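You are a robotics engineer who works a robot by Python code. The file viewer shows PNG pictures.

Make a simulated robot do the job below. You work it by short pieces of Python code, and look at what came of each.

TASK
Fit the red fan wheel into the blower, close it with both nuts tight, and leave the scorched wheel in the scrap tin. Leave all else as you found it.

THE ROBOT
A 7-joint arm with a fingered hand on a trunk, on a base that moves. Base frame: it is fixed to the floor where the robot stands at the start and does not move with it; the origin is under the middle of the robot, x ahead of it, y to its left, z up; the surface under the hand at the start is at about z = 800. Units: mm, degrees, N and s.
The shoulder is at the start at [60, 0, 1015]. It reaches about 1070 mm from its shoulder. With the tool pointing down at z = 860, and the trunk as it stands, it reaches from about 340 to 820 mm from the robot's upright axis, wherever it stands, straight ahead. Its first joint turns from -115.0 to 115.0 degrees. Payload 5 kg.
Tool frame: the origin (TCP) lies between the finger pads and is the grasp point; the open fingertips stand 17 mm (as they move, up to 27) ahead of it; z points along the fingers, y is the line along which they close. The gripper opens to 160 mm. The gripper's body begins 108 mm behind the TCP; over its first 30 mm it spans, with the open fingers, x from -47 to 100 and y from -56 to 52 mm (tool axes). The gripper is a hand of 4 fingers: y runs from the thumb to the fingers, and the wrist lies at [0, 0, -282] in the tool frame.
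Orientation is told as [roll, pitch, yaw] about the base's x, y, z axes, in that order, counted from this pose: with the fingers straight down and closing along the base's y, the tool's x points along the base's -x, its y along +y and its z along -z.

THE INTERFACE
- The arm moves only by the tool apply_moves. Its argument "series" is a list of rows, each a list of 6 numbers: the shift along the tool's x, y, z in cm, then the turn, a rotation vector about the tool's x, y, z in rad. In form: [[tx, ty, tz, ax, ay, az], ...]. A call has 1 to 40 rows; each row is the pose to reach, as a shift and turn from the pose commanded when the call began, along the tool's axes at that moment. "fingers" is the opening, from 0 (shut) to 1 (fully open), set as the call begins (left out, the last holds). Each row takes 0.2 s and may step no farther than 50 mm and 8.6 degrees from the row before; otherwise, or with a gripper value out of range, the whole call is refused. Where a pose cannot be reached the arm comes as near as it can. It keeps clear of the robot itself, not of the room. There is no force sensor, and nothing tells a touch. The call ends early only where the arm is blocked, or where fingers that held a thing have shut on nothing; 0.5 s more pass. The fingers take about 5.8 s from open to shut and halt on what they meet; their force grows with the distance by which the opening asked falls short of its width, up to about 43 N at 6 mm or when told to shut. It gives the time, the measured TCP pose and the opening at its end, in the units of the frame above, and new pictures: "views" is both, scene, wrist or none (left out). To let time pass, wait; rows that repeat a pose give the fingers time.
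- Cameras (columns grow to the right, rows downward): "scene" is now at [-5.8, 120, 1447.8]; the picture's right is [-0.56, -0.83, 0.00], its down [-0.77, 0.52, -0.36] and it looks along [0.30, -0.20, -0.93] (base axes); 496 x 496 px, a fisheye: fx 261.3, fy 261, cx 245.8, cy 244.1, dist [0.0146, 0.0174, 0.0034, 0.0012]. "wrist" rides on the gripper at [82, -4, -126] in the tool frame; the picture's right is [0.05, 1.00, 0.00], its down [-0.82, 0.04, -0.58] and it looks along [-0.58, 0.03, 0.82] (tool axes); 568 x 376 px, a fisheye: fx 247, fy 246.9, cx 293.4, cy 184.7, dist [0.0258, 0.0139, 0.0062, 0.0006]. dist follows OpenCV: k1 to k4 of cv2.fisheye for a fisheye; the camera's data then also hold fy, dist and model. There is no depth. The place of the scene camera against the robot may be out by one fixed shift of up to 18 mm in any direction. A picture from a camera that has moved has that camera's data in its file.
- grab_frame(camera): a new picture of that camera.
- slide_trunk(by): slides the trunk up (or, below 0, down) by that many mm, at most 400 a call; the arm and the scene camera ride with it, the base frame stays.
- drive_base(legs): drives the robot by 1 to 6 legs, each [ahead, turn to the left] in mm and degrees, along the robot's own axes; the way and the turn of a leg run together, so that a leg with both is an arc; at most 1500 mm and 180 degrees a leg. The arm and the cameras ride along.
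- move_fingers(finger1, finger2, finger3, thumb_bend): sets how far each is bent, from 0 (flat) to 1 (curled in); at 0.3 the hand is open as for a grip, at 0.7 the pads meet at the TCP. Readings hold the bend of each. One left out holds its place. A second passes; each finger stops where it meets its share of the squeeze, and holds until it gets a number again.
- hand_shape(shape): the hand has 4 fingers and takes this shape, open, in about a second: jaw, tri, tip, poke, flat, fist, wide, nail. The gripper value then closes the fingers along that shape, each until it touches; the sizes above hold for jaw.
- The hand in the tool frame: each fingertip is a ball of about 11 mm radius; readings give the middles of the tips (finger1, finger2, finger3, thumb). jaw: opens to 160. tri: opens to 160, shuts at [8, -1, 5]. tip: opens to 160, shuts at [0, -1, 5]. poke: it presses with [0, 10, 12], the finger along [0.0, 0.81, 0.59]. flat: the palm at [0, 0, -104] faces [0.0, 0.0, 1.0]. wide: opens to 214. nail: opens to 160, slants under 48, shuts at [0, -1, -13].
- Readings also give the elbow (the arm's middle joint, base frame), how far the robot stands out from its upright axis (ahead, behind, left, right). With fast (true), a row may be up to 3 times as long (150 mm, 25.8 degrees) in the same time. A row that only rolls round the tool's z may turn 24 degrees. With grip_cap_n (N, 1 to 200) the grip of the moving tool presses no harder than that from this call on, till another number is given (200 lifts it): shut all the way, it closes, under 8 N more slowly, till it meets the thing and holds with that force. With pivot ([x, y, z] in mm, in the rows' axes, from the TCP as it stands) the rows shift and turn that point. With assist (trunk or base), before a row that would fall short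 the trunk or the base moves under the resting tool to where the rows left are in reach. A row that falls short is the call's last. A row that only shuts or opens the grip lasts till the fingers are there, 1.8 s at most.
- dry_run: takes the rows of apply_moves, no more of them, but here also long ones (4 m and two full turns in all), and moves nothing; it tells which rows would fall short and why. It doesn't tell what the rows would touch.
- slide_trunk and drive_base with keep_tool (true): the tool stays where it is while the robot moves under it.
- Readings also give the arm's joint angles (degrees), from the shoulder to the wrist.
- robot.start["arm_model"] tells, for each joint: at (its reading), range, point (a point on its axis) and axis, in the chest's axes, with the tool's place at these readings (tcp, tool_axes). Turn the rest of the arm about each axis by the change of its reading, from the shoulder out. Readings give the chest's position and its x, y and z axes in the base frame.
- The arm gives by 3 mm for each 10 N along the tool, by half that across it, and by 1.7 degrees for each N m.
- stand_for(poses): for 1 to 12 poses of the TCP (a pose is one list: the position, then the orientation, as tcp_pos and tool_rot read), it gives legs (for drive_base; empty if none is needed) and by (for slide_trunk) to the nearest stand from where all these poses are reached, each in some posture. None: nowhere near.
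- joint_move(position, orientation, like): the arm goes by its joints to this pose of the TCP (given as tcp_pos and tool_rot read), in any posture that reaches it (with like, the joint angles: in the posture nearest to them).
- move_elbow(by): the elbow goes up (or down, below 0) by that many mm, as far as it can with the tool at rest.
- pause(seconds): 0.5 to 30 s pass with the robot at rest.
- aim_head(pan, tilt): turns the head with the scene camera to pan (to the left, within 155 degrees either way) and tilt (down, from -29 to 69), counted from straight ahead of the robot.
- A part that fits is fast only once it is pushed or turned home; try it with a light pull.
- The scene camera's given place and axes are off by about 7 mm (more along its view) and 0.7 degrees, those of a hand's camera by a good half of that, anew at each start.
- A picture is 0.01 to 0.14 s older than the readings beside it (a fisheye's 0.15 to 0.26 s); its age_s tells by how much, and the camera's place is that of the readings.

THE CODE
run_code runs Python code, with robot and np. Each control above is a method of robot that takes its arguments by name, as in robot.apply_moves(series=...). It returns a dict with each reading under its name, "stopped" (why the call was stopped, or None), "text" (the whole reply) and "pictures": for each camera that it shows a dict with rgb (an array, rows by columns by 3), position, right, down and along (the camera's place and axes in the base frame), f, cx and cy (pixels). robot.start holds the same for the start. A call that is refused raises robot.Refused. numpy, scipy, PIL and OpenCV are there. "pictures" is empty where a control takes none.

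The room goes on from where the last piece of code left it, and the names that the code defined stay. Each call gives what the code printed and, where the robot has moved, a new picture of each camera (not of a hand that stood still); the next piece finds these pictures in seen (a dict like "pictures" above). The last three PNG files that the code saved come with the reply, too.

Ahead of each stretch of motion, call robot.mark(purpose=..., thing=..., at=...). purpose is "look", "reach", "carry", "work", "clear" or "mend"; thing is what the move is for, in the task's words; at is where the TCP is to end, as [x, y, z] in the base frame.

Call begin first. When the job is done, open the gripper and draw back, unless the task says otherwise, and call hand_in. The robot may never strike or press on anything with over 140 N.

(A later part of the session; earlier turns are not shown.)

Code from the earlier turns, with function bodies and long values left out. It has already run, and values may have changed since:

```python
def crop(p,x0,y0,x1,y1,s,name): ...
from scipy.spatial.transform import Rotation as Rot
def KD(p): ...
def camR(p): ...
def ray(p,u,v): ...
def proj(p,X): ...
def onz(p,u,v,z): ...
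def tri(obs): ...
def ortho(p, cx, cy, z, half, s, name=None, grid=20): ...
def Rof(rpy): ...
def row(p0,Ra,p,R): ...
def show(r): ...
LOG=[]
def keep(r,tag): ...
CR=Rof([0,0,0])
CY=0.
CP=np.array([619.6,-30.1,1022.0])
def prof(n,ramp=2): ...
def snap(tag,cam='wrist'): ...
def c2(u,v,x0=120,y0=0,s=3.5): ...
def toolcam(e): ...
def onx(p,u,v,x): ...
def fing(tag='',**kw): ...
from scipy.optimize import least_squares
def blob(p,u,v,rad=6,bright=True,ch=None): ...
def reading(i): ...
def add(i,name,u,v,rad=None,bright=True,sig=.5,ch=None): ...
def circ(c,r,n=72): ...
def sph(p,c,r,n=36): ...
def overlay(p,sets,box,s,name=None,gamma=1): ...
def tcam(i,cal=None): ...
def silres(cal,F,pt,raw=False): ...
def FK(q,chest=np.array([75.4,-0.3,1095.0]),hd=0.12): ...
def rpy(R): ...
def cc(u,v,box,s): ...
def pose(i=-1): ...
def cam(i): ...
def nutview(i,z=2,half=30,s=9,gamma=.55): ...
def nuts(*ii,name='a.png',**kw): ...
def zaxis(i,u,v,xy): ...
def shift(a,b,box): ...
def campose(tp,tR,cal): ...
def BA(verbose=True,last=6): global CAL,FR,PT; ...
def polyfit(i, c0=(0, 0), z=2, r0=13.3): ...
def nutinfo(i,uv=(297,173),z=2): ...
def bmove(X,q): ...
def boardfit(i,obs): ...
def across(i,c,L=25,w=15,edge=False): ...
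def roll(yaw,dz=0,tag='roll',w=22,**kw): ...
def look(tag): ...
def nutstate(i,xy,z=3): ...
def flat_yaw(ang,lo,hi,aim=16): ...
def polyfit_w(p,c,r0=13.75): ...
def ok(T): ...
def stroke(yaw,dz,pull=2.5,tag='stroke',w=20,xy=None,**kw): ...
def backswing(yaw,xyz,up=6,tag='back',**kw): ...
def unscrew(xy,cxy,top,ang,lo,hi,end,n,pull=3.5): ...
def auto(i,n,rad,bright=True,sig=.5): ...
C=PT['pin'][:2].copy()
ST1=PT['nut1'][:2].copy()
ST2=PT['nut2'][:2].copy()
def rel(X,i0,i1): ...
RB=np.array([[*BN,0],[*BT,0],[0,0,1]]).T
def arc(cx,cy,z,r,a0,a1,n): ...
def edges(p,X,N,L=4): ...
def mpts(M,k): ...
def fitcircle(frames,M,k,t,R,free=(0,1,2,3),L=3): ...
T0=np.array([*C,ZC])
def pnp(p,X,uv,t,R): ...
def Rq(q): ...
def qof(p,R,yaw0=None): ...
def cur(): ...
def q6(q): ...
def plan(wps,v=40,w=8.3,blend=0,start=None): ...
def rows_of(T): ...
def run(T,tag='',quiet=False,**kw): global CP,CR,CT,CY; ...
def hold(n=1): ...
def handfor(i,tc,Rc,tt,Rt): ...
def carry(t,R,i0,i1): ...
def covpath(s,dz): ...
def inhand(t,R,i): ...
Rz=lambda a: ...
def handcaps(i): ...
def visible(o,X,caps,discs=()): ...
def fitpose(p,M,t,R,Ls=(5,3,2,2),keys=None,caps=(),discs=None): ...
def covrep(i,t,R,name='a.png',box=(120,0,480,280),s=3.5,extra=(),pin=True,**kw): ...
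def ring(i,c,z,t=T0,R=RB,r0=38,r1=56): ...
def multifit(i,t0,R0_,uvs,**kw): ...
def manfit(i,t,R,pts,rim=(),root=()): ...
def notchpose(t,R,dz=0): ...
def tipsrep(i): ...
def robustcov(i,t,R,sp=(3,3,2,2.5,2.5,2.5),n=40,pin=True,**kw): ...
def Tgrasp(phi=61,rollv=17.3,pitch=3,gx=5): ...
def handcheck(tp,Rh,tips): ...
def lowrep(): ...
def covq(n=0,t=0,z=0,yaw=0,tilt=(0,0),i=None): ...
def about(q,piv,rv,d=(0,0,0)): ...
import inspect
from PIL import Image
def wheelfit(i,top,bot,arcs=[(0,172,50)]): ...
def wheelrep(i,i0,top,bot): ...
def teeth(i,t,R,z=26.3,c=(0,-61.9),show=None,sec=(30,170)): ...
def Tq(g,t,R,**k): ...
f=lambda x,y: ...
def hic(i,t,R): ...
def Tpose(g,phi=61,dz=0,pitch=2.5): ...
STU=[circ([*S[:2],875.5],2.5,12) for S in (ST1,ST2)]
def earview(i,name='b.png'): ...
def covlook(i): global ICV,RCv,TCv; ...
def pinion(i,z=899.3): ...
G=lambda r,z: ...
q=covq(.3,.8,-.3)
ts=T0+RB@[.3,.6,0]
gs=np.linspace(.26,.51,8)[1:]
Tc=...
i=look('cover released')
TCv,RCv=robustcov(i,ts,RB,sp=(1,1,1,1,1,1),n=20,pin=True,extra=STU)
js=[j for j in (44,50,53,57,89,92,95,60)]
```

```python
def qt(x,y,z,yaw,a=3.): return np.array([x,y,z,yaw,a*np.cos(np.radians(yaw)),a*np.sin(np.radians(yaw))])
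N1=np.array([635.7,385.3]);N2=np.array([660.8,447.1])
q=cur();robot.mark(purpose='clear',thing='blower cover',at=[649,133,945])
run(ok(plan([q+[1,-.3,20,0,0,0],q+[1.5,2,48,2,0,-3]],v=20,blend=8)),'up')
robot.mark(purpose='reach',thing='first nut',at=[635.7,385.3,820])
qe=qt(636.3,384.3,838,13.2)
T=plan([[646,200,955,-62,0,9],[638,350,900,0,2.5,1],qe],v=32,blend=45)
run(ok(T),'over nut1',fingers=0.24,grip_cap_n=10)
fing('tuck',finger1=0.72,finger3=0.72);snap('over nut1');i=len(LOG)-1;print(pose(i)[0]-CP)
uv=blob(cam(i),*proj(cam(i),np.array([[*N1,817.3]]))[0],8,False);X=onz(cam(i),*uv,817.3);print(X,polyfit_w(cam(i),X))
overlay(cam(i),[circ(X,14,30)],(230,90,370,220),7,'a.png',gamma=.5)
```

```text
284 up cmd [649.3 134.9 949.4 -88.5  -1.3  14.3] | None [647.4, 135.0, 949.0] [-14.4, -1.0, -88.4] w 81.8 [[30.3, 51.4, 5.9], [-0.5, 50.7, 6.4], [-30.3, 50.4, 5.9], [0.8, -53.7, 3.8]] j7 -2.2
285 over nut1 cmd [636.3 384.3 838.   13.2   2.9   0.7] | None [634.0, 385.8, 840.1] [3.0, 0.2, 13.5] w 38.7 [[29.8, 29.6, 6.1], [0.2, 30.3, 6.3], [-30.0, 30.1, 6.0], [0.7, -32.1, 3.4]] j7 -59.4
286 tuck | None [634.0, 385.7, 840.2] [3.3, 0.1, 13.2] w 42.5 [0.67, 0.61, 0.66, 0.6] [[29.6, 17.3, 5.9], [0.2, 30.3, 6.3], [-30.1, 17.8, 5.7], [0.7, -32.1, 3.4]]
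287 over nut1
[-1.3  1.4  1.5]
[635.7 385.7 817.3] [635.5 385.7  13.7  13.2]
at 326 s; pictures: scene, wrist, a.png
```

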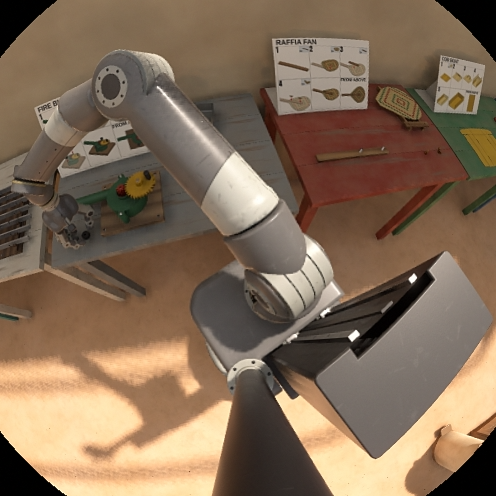

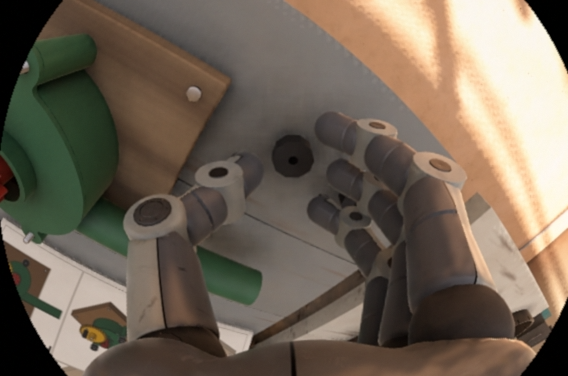

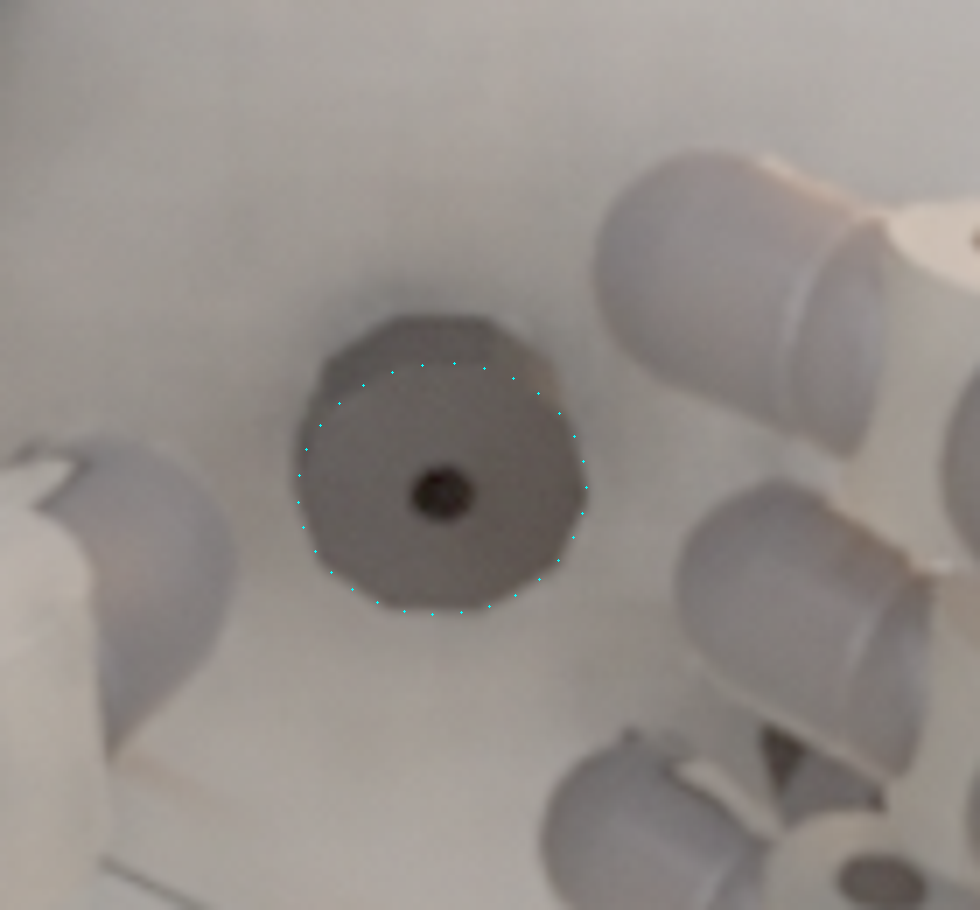

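```python
IN1=i
r=run(ok(plan([qt(637.0,383.5,818.3,13.7)],v=7)),'at nut1',grip_cap_n=14)
snap('at nut1');IN1b=len(LOG)-1
kw={} if r['fingertips'][0][1]<10 else dict(finger1=.72,finger3=.72)
fing('pinch',finger2=0.665,thumb_bend=0.655,**kw)
i=look('nut1 pinched');print(reading(i)['fingertips'])
def nutmodel(a=13.75,h=12):
    R_=a/np.cos(np.radians(18));b=np.radians(18+36*np.arange(11));V=np.stack([R_*np.cos(b),R_*np.sin(b),0*b],1)
    s=np.linspace(.15,.85,5)[None,:,None];E=(V[:-1,None]*(1-s)+V[1:,None]*s).reshape(-1,3);Tn=np.repeat(V[1:]-V[:-1],5,0);Tn/=np.linalg.norm(Tn,axis=1)[:,None]
    return E,Tn
E,Tn=nutmodel();Rn=Rz(13.2);tn=np.array([635.6,385.7,817.3])
overlay(cam(i),[E@Rn.T+tn,E@Rn.T+tn-[0,0,12],circ(tn,2.9,12)],(245,120,355,215),9,'a.png',gamma=.5)
```

```text
288 at nut1 cmd [637.  383.5 818.3  13.7   2.9   0.7] | None [634.1, 384.1, 820.8] [3.1, 0.1, 13.9] w 33.3 [[29.8, 5.8, 4.3], [0.2, 30.3, 6.3], [-30.4, 6.8, 3.2], [0.1, -31.4, 3.4]] j7 -58.9
289 at nut1
290 pinch | None [634.0, 383.5, 821.5] [2.9, 0.0, 13.9] w 30.1 [0.72, 0.65, 0.72, 0.64] [[29.8, 5.8, 4.3], [0.2, 19.7, 6.5], [-30.4, 6.8, 3.2], [0.4, -26.8, 5.8]]
292 nut1 pinched
 pose [635.8 384.6 821.6] [2.89, -0.04, 13.91] -cmd [-1.2  1.1  3.3]
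[[29.8, 5.8, 4.3], [0.2, 19.7, 6.5], [-30.4, 6.8, 3.2], [0.4, -26.8, 5.8]]
at 329 s; pictures: scene, wrist, a.png
```

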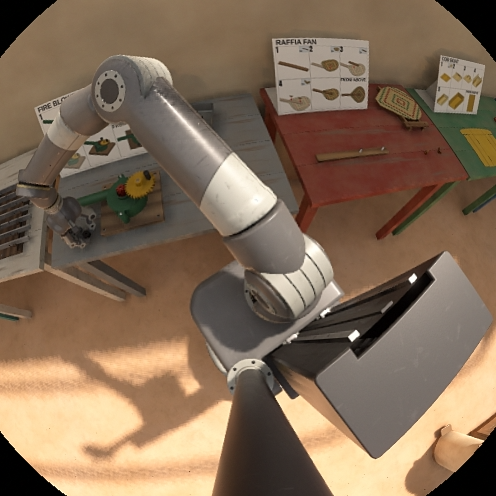

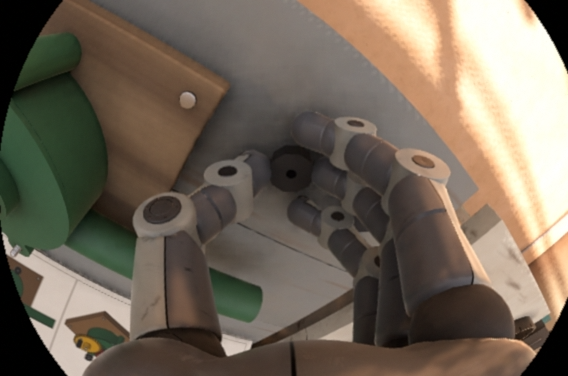

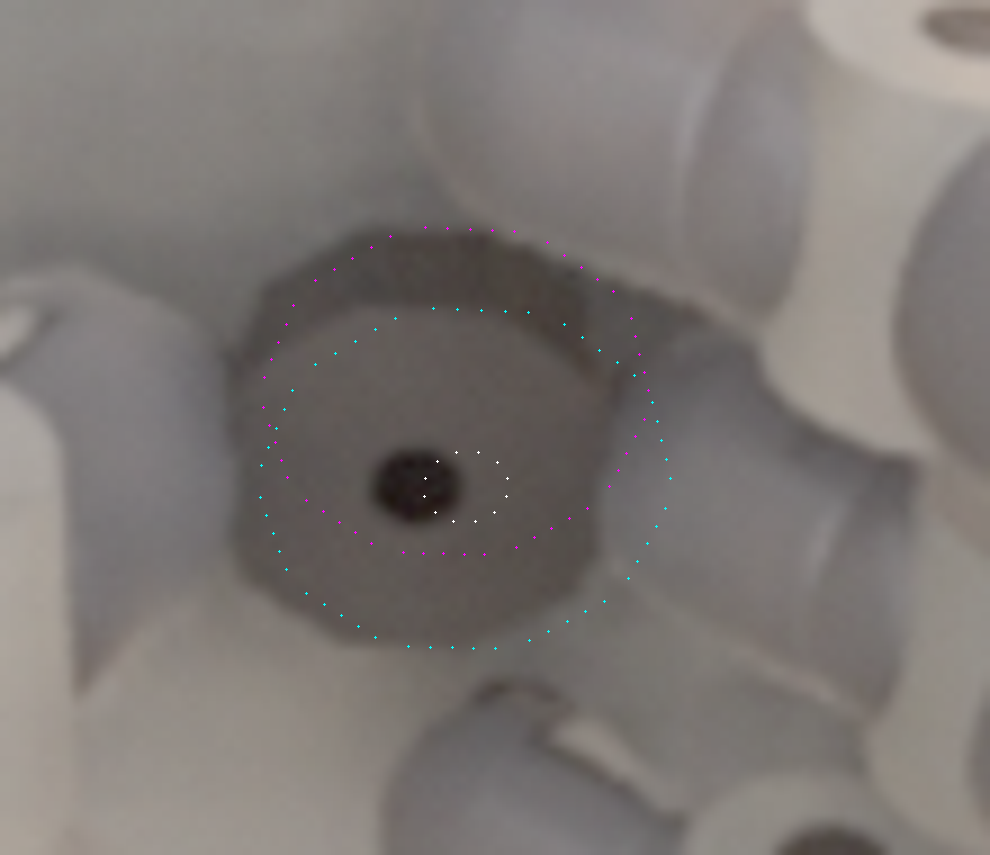

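```python
IP1=i
robot.mark(purpose='carry',thing='first nut',at=[585.8,234.3,892])
def overstud(S,z,yaw,c,a=3.,bias=(-.5,.8,.8)):
    q=qt(0,0,z,yaw,a);d=Rq(q)@np.array(c,float);q[:2]=np.array(S[:2])-d[:2];q[:3]-=bias;return q
qe=overstud(ST1,920,105,[0,-4,21]);print(qe)
T=plan([qt(637,383.5,850,16),qt(618,335,925,55),[*qe[:2],932,*qe[3:]],qe],v=22,blend=25)
run(ok(T),'nut1 over stud')
i=look('nut1 over stud');print(reading(i)['fingertips'])
t,R=carry(tn+[.75,-3.2,0],Rn,IP1,i)
overlay(cam(i),[E@R.T+t,(E-[0,0,12])@R.T+t,circ(t,2.9,12),STU[0]],(245,110,355,205),9,'a.png',gamma=.5)
```

```text
[583.5 232.7 919.2 105.   -0.8   2.9]
293 nut1 over stud cmd [583.5 232.7 919.2 105.   -0.8   2.9] | None [583.2, 233.4, 920.5] [3.0, 0.0, 104.9] w 29.8 [[29.8, 5.8, 4.3], [0.2, 19.7, 6.5], [-30.4, 6.8, 3.2], [-0.6, -27.1, 6.7]] j7 -155.2
295 nut1 over stud
 pose [583.5 233.4 921. ] [3.07, -0.01, 104.89] -cmd [-0.1  0.7  1.8]
[[29.8, 5.8, 4.3], [0.2, 19.7, 6.5], [-30.4, 6.8, 3.2], [-0.6, -27.1, 6.7]]
at 333 s; pictures: scene, wrist, a.png
```

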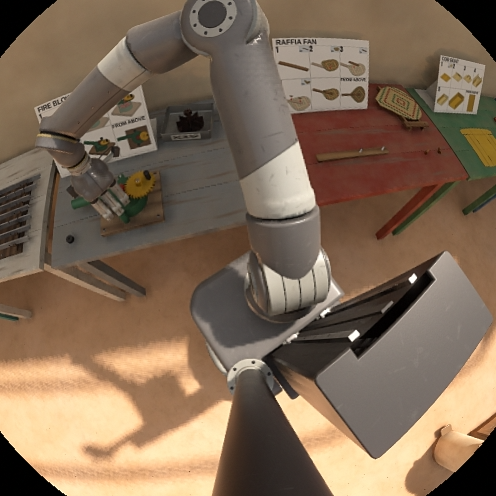

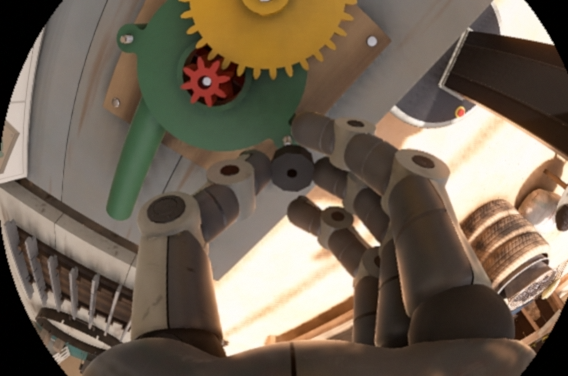

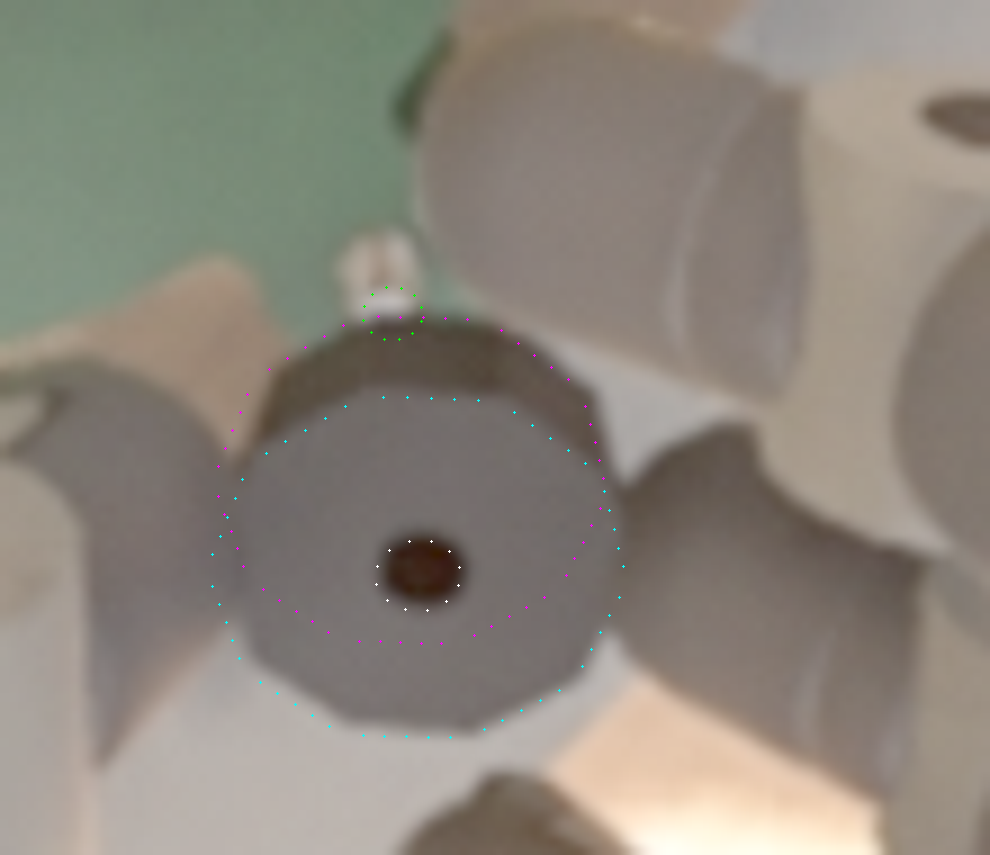

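```python
ND=[13.6,11.5,2.85]
def nutpts(D):
    a,h,rh=D;E,Tn=nutmodel(a);c=circ([0,0,0],rh,16);tc=np.cross([0,0,1],c/rh)
    b=np.radians(18+36*np.arange(10));V=a/np.cos(np.radians(18))*np.stack([np.cos(b),np.sin(b),0*b],1)
    Ve=(V[:,None]-np.array([0,0,1.])*np.linspace(.25,.8,4)[None,:,None]*h).reshape(-1,3)
    return np.vstack([E,E-[0,0,h],c,Ve]),np.vstack([Tn,Tn,tc,np.tile([0,0,1.],(40,1))])
def nutfit(i,t,R,free='pose',D=None,name='a.png',Ls=(2.5,1.5,1.2,1.2)):
    D=np.array(ND if D is None else D,float);p=dict(cam(i));p['rgb']=(255*(np.asarray(p['rgb'])/255.)**.6)*2;P,Rh_=pose(i);tips=[P+Rh_@f for f in reading(i)['fingertips']]
    caps=[(tips[k],tips[k]+Rh_@([0,20,-18] if k<3 else [0,-13,-24]),r) for k,r in enumerate((10.8,11,10.8,13.2))]
    for L in Ls:
        X,Tn=nutpts(D);o=R.T@(p['position']-t);fn=np.radians(36+36*np.arange(10));fv=(np.stack([np.cos(fn),np.sin(fn)],1)@o[:2]-D[0])>0
        v=np.r_[np.ones(50,bool),np.repeat(fv,5),np.ones(16,bool),np.repeat(fv!=np.roll(fv,1),4)]
        v&=visible(p['position'],X@R.T+t,caps)&np.all([np.linalg.norm(X@R.T+t-c[0],axis=1)>c[2]+.7 for c in caps],0)
        e,n,g=edges(p,X[v]@R.T+t,(0,Tn[v]@R.T),L)
        def un(d):
            if free=='pose': return t+d[:3],Rot.from_rotvec(d[3:6],degrees=True).as_matrix()@R,D
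            if free=='up': return t+d[:3],Rz(d[3])@R,D
            return t+[d[0],d[1],0],Rz(d[2])@R,D+d[3:6]
        def fr(d):
            tt,RR,DD=un(d);return np.r_[(((proj(p,nutpts(DD)[0][v]@RR.T+tt)-e)*n).sum(1))[g],1e-3*d]
        s=least_squares(fr,np.zeros(6),loss='cauchy',f_scale=.3);t,R,D=un(s.x)
    if name: overlay(cam(i),[nutpts(D)[0][v][g]@R.T+t]+STU,(245,110,355,205),9,name,gamma=.5)
    print(i,'top',t.round(2).tolist(),'axis lean deg',np.degrees(R[:2,2]).round(1),'ang',round(np.degrees(np.arctan2(R[1,0],R[0,0]))%36,1),'D',D.round(2).tolist(),'res',round(np.median(np.abs(s.fun)),2),g.sum(),'| tool top',Rh_.T@(t-P),'lean',np.degrees((Rh_.T@R[:,2])[:2]))
    return t,R,D
_,_,D1=nutfit(IN1,tn,Rn,'dims',name=None);_,_,D2=nutfit(IN1b,tn,Rn,'dims',name=None)
_,_,D3=nutfit(57,tn,Rn,'dims',name=None)
for j in (38,44):
    X=zaxis(j,*blob(cam(j),298,178,9,False),ST1)[0];_,_,D4=nutfit(j,X,Rz(rpy(pose(j)[1])[2]),'dims',name=None);nutfit(j,X,Rz(rpy(pose(j)[1])[2]),D=(D1+D2+D3)/3,name='b.png')
ND=(D1+D2+D3+D4)/4
nutfit(IP1,tn+[.75,-3.2,0],Rn,name=None)
tN,RN,_=nutfit(i,t,R);IN=i
print('bottom',tN-17*RN[:,2],'stud',ST1)
for S,z in ((C,895.4),(ST2,875.5)):
    print(onz(cam(i),*blob(cam(i),*proj(cam(i),np.array([[*S[:2],z]]))[0],4.5),z)[:2]-S[:2])
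print('stud base',onz(cam(i),245+380/9-.5,110+262/9-.5,868)[:2]-ST1[:2],'stud top',onz(cam(i),245+385/9-.5,110+313/9-.5,875.5)[:2]-ST1[:2])
```

```text
287 top [635.61, 385.69, 817.3] axis lean deg [0. 0.] ang 13.6 D [13.73, 11.66, 2.91] res 0.1 94 | tool top [-0.6 -1.4 22.2] lean [0.1 3.2]
289 top [635.68, 386.23, 817.3] axis lean deg [0. 0.] ang 12.7 D [13.82, 11.48, 2.89] res 0.11 81 | tool top [-0.1  1.5  3.1] lean [0.1 3.1]
57 top [636.15, 385.37, 817.3] axis lean deg [0. 0.] ang 13.5 D [13.84, 11.58, 2.91] res 0.1 91 | tool top [-0.3  0.1  3. ] lean [-0. -0.]
38 top [585.23, 233.88, 887.34] axis lean deg [0. 0.] ang 23.2 D [13.81, 12.18, 2.73] res 0.11 64 | tool top [0.6 2.3 2.1] lean [-0.  -0.2]
38 top [585.06, 234.38, 886.46] axis lean deg [-0.3 -1.1] ang 23.1 D [13.8, 11.57, 2.9] res 0.13 65 | tool top [0.1 2.4 3. ] lean [0.9 0.5]
44 top [585.39, 233.97, 887.74] axis lean deg [0. 0.] ang 0.7 D [13.83, 11.65, 2.79] res 0.12 68 | tool top [-1.7  2.1  2.2] lean [ 0.2 -0.2]
44 top [585.35, 234.06, 887.51] axis lean deg [-0.4 -0.6] ang 0.9 D [13.8, 11.57, 2.9] res 0.1 67 | tool top [-1.8  2.1  2.4] lean [0.7 0.4]
292 top [636.38, 382.43, 817.36] axis lean deg [ 0.5 -2.1] ang 12.9 D [13.81, 11.59, 2.87] res 0.11 65 | tool top [-0.1 -2.5  4.1] lean [0.  0.7]
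295 top [584.96, 234.39, 914.99] axis lean deg [4.5 0.3] ang 31.1 D [13.81, 11.59, 2.87] res 0.1 69 | tool top [-0.6 -2.   5.9] lean [ 0.9 -1.4]
bottom [583.6 234.3 898. ] stud [585.8 234.3]
[0.4 0.4]
[-1.2  0.1]
stud base [ 1.2 -1.1] stud top [0.7 0.1]
at 333 s; pictures: b.png, a.png
```

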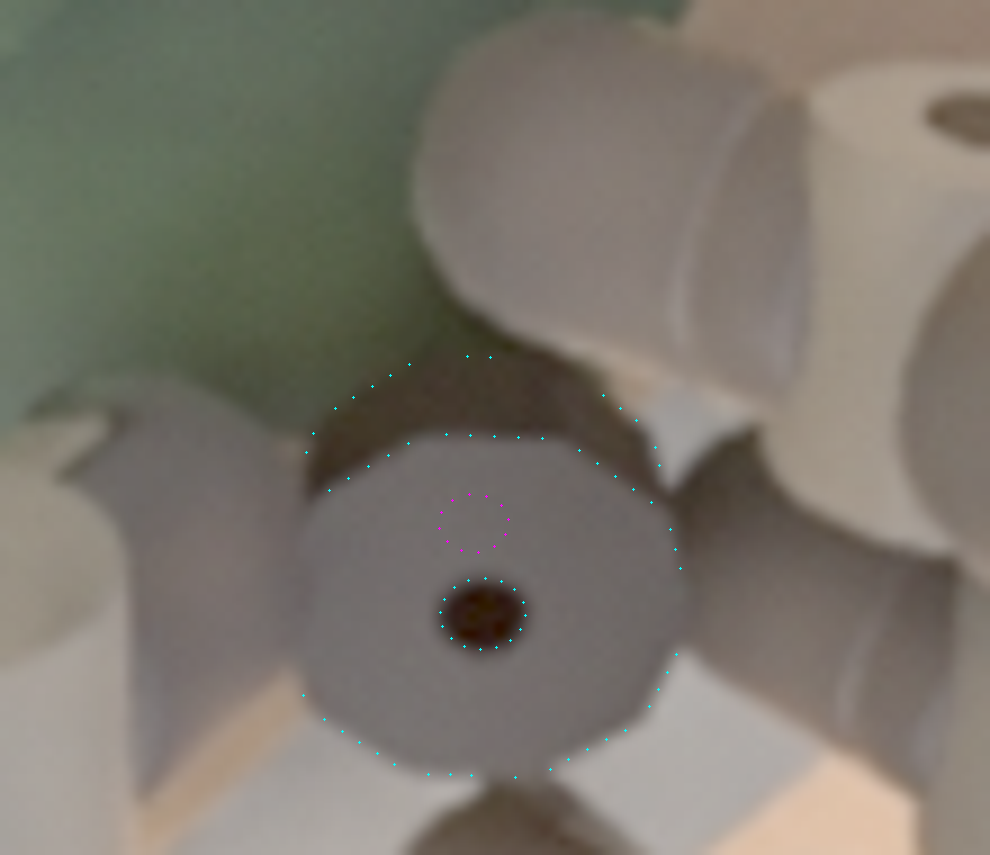

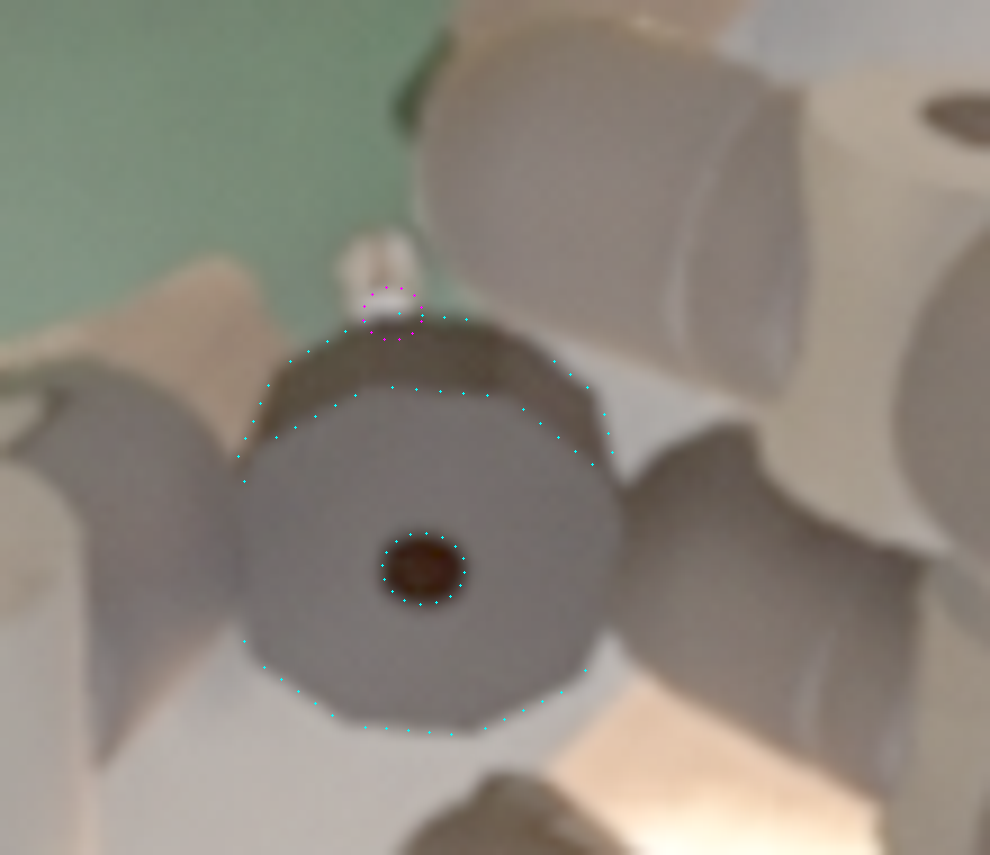

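```python
def nutq(i,t,R,xy,top,k=1.,dyaw=0):
    # hand command that stands the held nut upright at xy with its top at that height
    P,Rh_=pose(i);ax=np.cross(R[:,2],[0,0,1])*k;D=Rz(dyaw)@Rot.from_rotvec(ax).as_matrix();b=t-12*R[:,2]
    Pn=np.array([*xy,top-12])+D@(P-b)
    return qof(CP+Pn-P,D@CR,CY+dyaw)
tc1,Rc1=robustcov(IN,TCv,RCv,sp=(1,1,1,.5,.5,.5),n=6,pin=True,name=None)
S1=ST1[:2]+[.6,.1]
q=nutq(IN,tN,RN,S1,891.5,.88);print(q)
run(ok(plan([q+[0,0,5,0,0,0],q],v=7,blend=2)),'nut1 on tip')
i=look('nut1 on tip');print(reading(i)['fingertips'])
tN,RN,_=nutfit(i,*carry(tN,RN,IN,i));IN=i
def pinoff(i): return onz(cam(i),*blob(cam(i),*proj(cam(i),np.array([[*C,895.4]]))[0],5.5),895.4)[:2]-C
print('bottom',tN-17*RN[:,2],'pin',pinoff(i))
tc2,Rc2=robustcov(IN,tc1,Rc1,sp=(1,1,1,.5,.5,.5),n=6,pin=True,name='b.png',box=(60,0,420,280))
```

```text
score 58.2 of 100
295 cover centre [650.4 196.7 867.5] d(n,t,z) [0.7 0.3 0.2] rot about n,t,z [-0.  -0.1 -0.1] (0.09, 65)
   ear1 d(n,t,z) [0.7 0.4 0. ]
   ear2 d(n,t,z) [0.7 0.3 0.3]
   head d(n,t,z) [0.5 0.4 0.2]
[584.7 232.6 895.6 105.   -0.5  -1.1]
296 nut1 on tip cmd [584.7 232.6 895.6 105.   -0.5  -1.1] | None [581.8, 233.9, 897.1] [-0.7, 0.7, 104.9] w 30.0 [[29.8, 5.8, 4.3], [0.2, 19.7, 6.5], [-30.4, 6.8, 3.2], [-0.6, -27.1, 6.7]] j7 -148.3
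298 nut1 on tip
 pose [583.4 233.1 896.8] [-0.69, 0.68, 104.9] -cmd [-1.2  0.4  1.2]
[[29.8, 5.8, 4.3], [0.2, 19.7, 6.5], [-30.4, 6.8, 3.2], [-0.6, -27.1, 6.7]]
298 top [585.57, 233.79, 891.4] axis lean deg [ 0.9 -1.8] ang 31.6 D [13.81, 11.59, 2.87] res 0.12 69 | tool top [-0.2 -2.2  5.4] lean [ 2.7 -1.1]
bottom [585.3 234.3 874.4] pin [0.2 0.1]
score 46.2 of 91
298 cover centre [650.  196.5 867.6] d(n,t,z) [0.3 0.  0.3] rot about n,t,z [-0.3 -0.1 -0.2] (0.1, 51)
   ear1 d(n,t,z) [0.4 0.2 0.1]
   ear2 d(n,t,z) [ 0.4 -0.2  0.4]
   head d(n,t,z) [0.1 0.3 0.6]
at 335 s; pictures: scene, wrist, a.png, b.png
```

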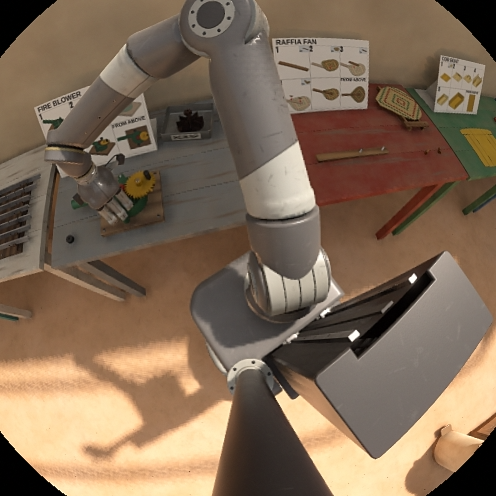

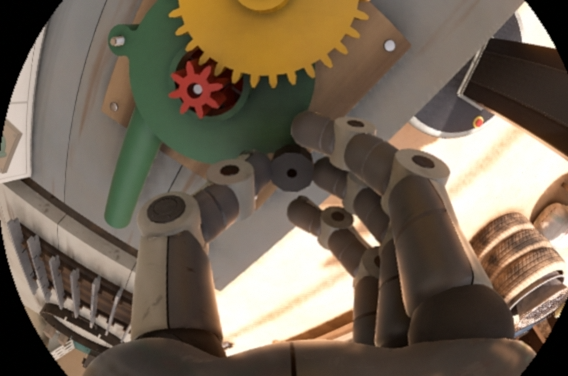

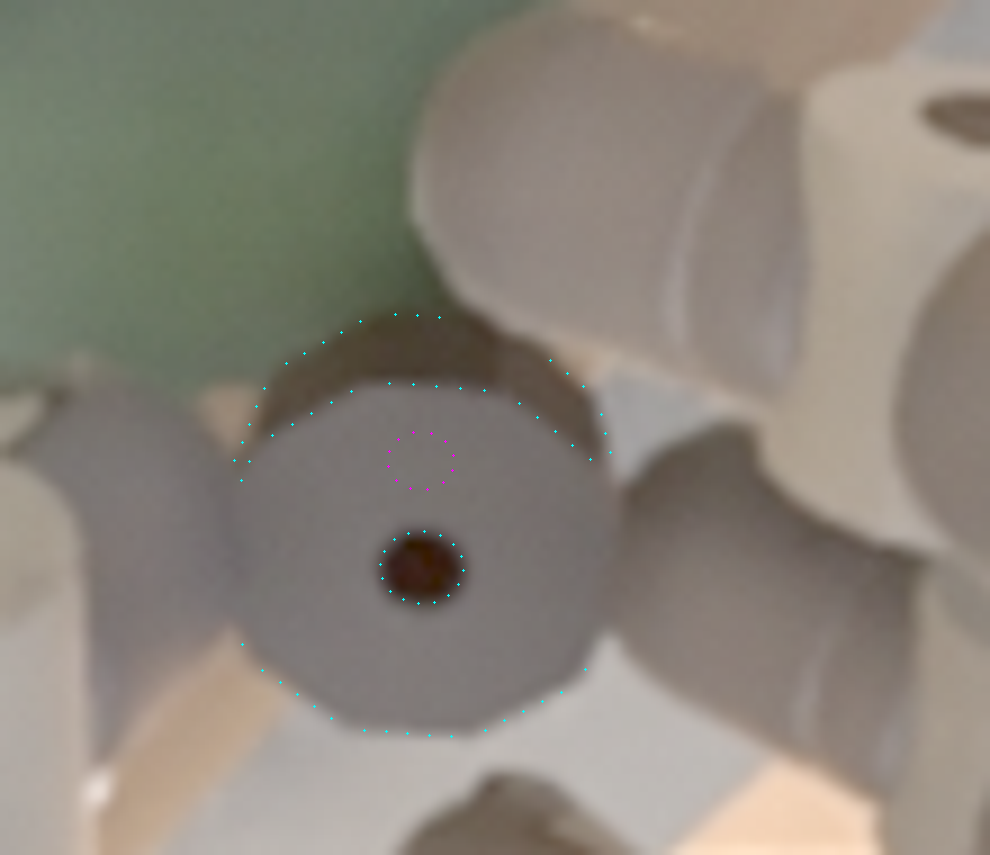

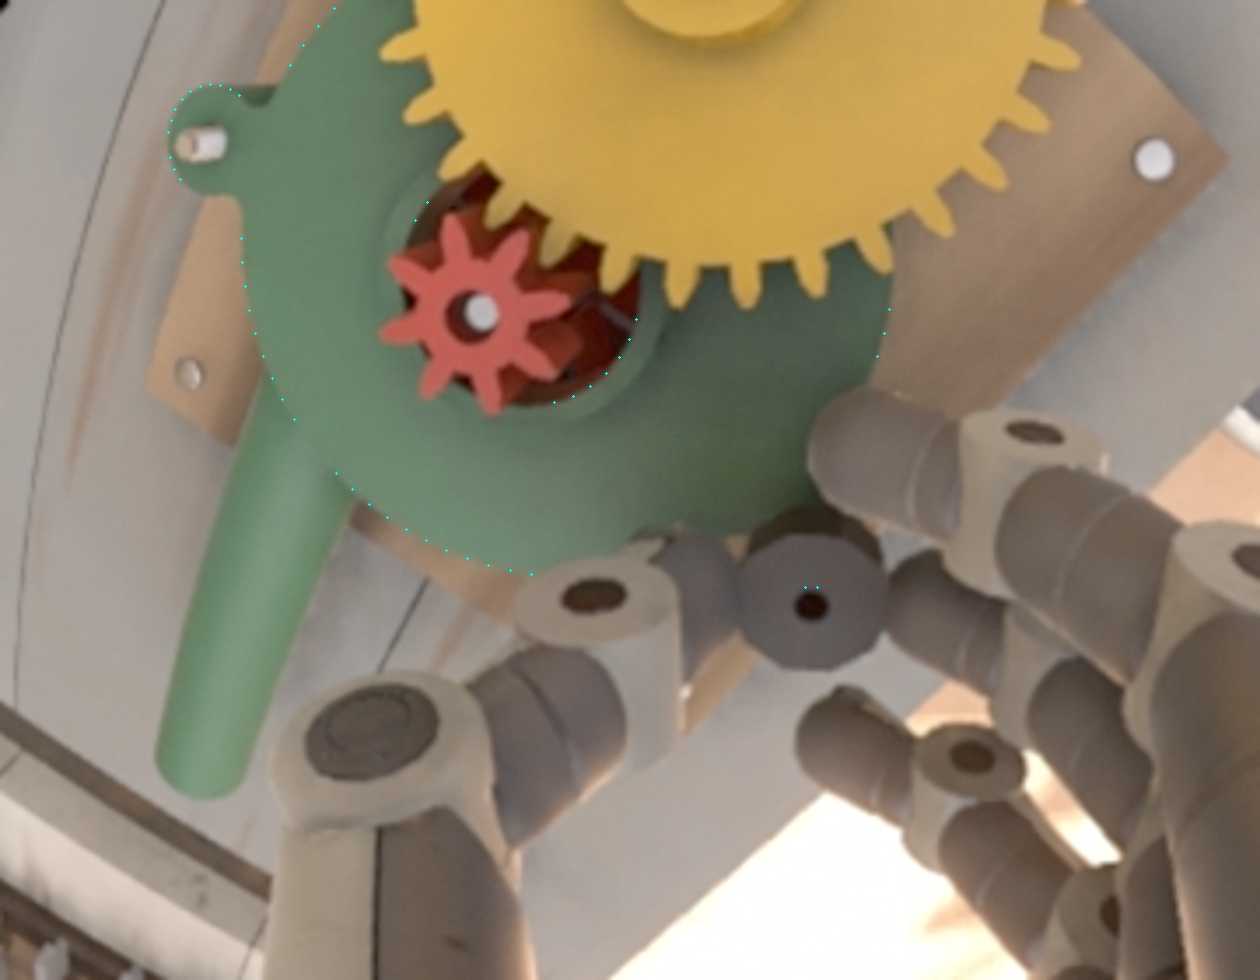

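```python
q=cur()
run(ok(plan([q+[.9,0,-1,0,-.3,0],q+[.9,.2,-5.2,0,-.7,0]],v=1.6,blend=.5)),'nut1 on stud')
i=look('nut1 on stud');print(reading(i)['fingertips'])
tN,RN,_=nutfit(i,*carry(tN,RN,IN,i));IN=i
print('bottom',tN-17*RN[:,2],'pin',pinoff(i),zaxis(i,*proj(cam(i),tN[None])[0],ST1))
```

```text
299 nut1 on stud cmd [585.6 232.8 890.4 105.   -1.2  -1.1] | None [585.1, 235.0, 892.3] [-0.8, 1.4, 104.8] w 29.0 [[29.8, 5.8, 4.3], [-0.2, 20.5, 6.8], [-30.4, 6.8, 3.2], [0.0, -25.2, 7.0]] j7 -147.8
301 nut1 on stud
 pose [585.2 234.5 892.3] [-0.72, 1.4, 104.85] -cmd [-0.4  1.7  1.9]
[[29.8, 5.8, 4.3], [-0.2, 20.5, 6.8], [-30.4, 6.8, 3.2], [0.0, -25.2, 7.0]]
301 top [586.06, 234.97, 887.39] axis lean deg [ 0.  -0.7] ang 32.7 D [13.81, 11.59, 2.87] res 0.12 63 | tool top [-0.3 -0.9  4.9] lean [ 2.1 -0.6]
bottom [586.  235.2 870.4] pin [0.5 0.3] (array([586.2, 234.4, 888.4]), array([0.4, 0.1]))
at 337 s; pictures: scene, wrist, a.png
```

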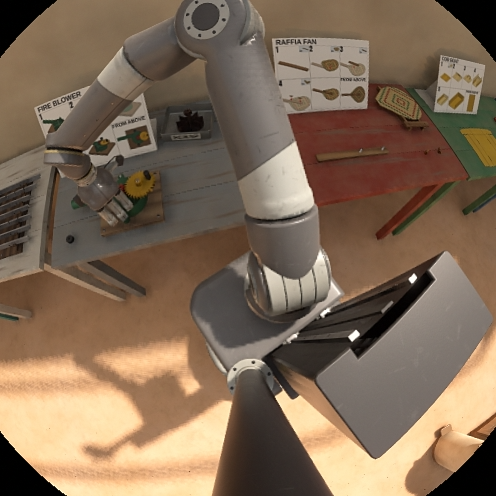

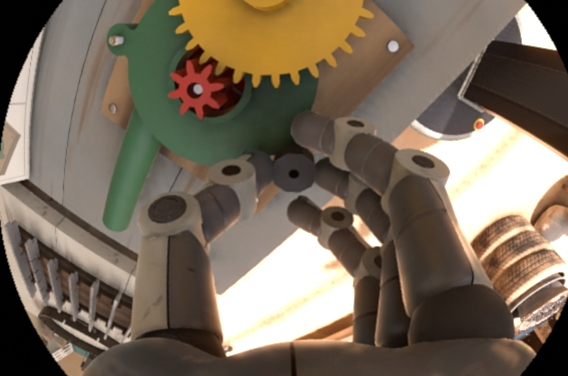

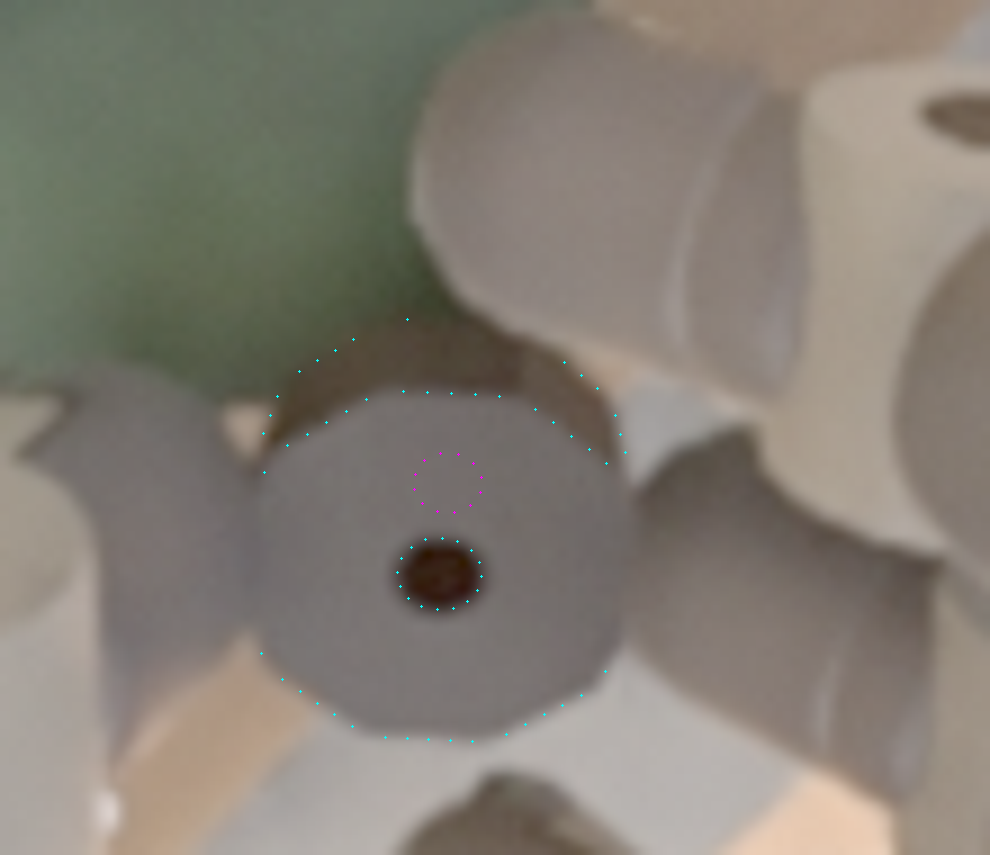

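```python
def screwrows(yaw,xyz,w=20):
    T=plan([[*xyz,yaw]],w=w);q=cur()
    if np.abs(q[4:]).max()>.05:
        T0_=np.array([q+(np.r_[xyz[:2],q[2]-.8,q[3]-14,0,0]-q)*s for s in (.43,1)])
        n=int(np.ceil((T0_[-1,3]-yaw-14)/w));ys=np.r_[np.linspace(T0_[-1,3],yaw+14,n+1)[1:],yaw+4,yaw];s=(ys-T0_[-1,3])/(yaw-T0_[-1,3])
        T=np.vstack([T0_,T0_[-1]+(q6([*xyz,yaw])-T0_[-1])*s[:,None]])
    return T
def nutlook(tag,S,name='a.png'):
    i=look(tag);X=zaxis(i,*blob(cam(i),297,175,10,False),S)[0];best=None
    ang=polyfit_w(cam(i),X)[3];t,R,_=nutfit(i,X,Rz(ang),'up',name=name)
    yaw=rpy(pose(i)[1])[2];a=np.degrees(np.arctan2(R[1,0],R[0,0]))%36
    print('  top by axis',round(X[2],1),'in-hand ang',round((yaw-a+18)%36-18,1),reading(i)['fingertips']);return i,t,a
robot.mark(purpose='work',thing='first nut',at=[585.8,234.3,889])
run(ok(screwrows(-250,[585.9,233.8,888.5])),'screw')
i,t,a=nutlook('n1 turn1',ST1)
```

```text
302 screw cmd [ 585.9  233.8  888.5 -250.     0.     0. ] | None [584.7, 234.0, 889.5] [-0.2, 0.1, 109.9] w 29.1 [[29.8, 5.8, 4.3], [-0.2, 20.5, 6.8], [-30.4, 6.8, 3.2], [0.0, -25.2, 7.0]] j7 172.0
304 n1 turn1
 pose [585.3 233.2 890. ] [-0.18, 0.07, 110.04] -cmd [-0.6 -0.6  1.5]
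304 top [586.27, 233.95, 887.17] axis lean deg [0. 0.] ang 8.4 D [13.81, 11.59, 2.87] res 0.15 66 | tool top [-0.4 -1.2  2.8] lean [ 0.1 -0.2]
  top by axis 886.6 in-hand ang -6.3 [[29.8, 5.8, 4.3], [-0.2, 20.5, 6.8], [-30.4, 6.8, 3.2], [0.0, -25.2, 7.0]]
at 342 s; pictures: scene, wrist, a.png
```

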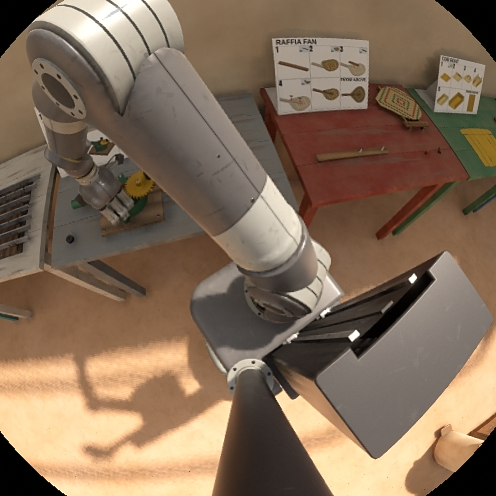

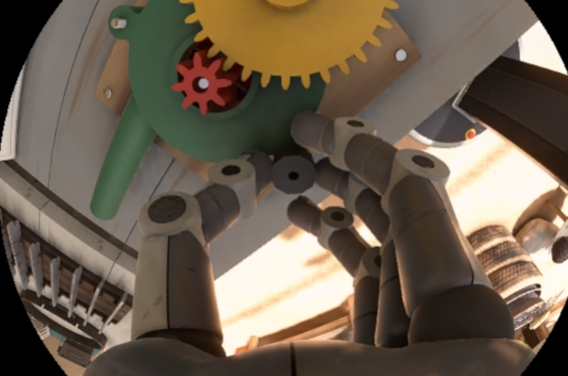

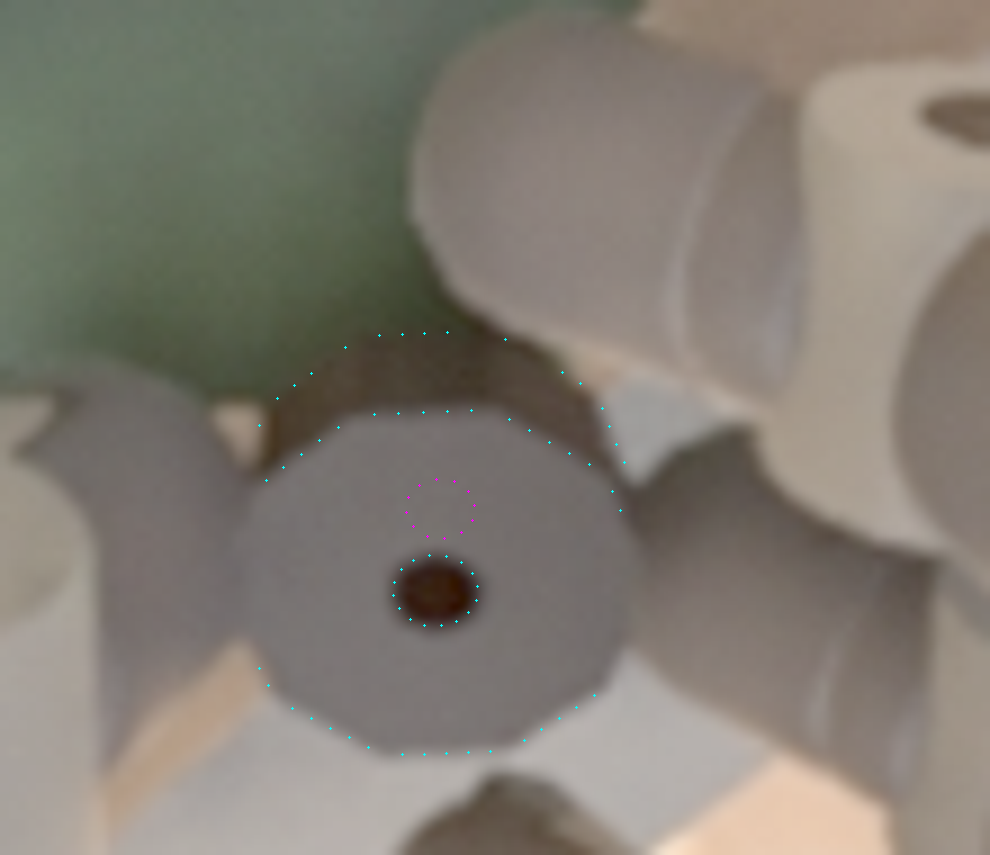

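```python
def screw(S,cxy,top,ang,lo,hi,end,cap=15,dz=-1.,tag='turn',w=20):
    fing('open',finger2=0.612,thumb_bend=0.61)
    backswing(flat_yaw(ang,lo,hi,1),[*cxy,max(886.8,top+.3)],up=5,grip_cap_n=cap)
    fing('pinch',finger2=0.675,thumb_bend=0.657)
    run(ok(plan([[*cxy,max(886.3,CP[2]+dz),end]],w=w)),'screw')
    return nutlook(tag,S)
robot.mark(purpose='work',thing='first nut',at=[585.8,234.3,887.5])
i,t,a=screw(ST1,[585.9,234.0],886.9,a,73,108,-248)
if t[2]<886.7 and abs(t[0]-ST1[0])<2:
    i,t,a=screw(ST1,[585.9,234.0],885.9,a,73,108,-248)
```

```text
305 open | None [585.0, 234.1, 889.5] [-0.2, 0.1, 110.0] w 33.0 [0.72, 0.61, 0.72, 0.61] [[29.8, 5.8, 4.3], [-0.4, 28.5, 5.9], [-30.4, 6.8, 3.2], [-0.2, -31.0, 4.2]]
306 back cmd [585.9 234.  887.2  81.    0.    0. ] | None [585.6, 235.3, 887.6] [0.0, 0.1, 81.1] w 33.0 [[29.8, 5.8, 4.3], [-0.4, 28.5, 5.9], [-30.4, 6.8, 3.2], [-0.2, -31.0, 4.2]] j7 -128.0
307 pinch | None [587.0, 233.1, 888.2] [-0.1, 0.1, 81.0] w 27.1 [0.72, 0.64, 0.72, 0.65] [[29.8, 5.8, 4.3], [0.1, 22.9, 7.5], [-30.4, 6.8, 3.2], [-0.1, -22.6, 4.4]]
308 screw cmd [ 585.9  234.   886.3 -248.     0.     0. ] | None [587.3, 234.9, 887.4] [-0.1, -0.1, 111.8] w 27.1 [[29.8, 5.8, 4.3], [-0.3, 22.9, 7.3], [-30.4, 6.8, 3.2], [-0.8, -22.6, 3.5]] j7 167.0
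310 turn
 pose [586.7 235.1 887.7] [-0.13, -0.09, 111.84] -cmd [0.8 1.1 1.4]
310 top [586.08, 234.3, 887.15] axis lean deg [0. 0.] ang 3.1 D [13.81, 11.59, 2.87] res 0.19 68 | tool top [0.5 0.9 0.5] lean [-0.1 -0.1]
  top by axis 887.2 in-hand ang 0.7 [[29.8, 5.8, 4.3], [-0.3, 22.9, 7.3], [-30.4, 6.8, 3.2], [-0.8, -22.6, 3.5]]
at 353 s; pictures: scene, wrist, a.png
```

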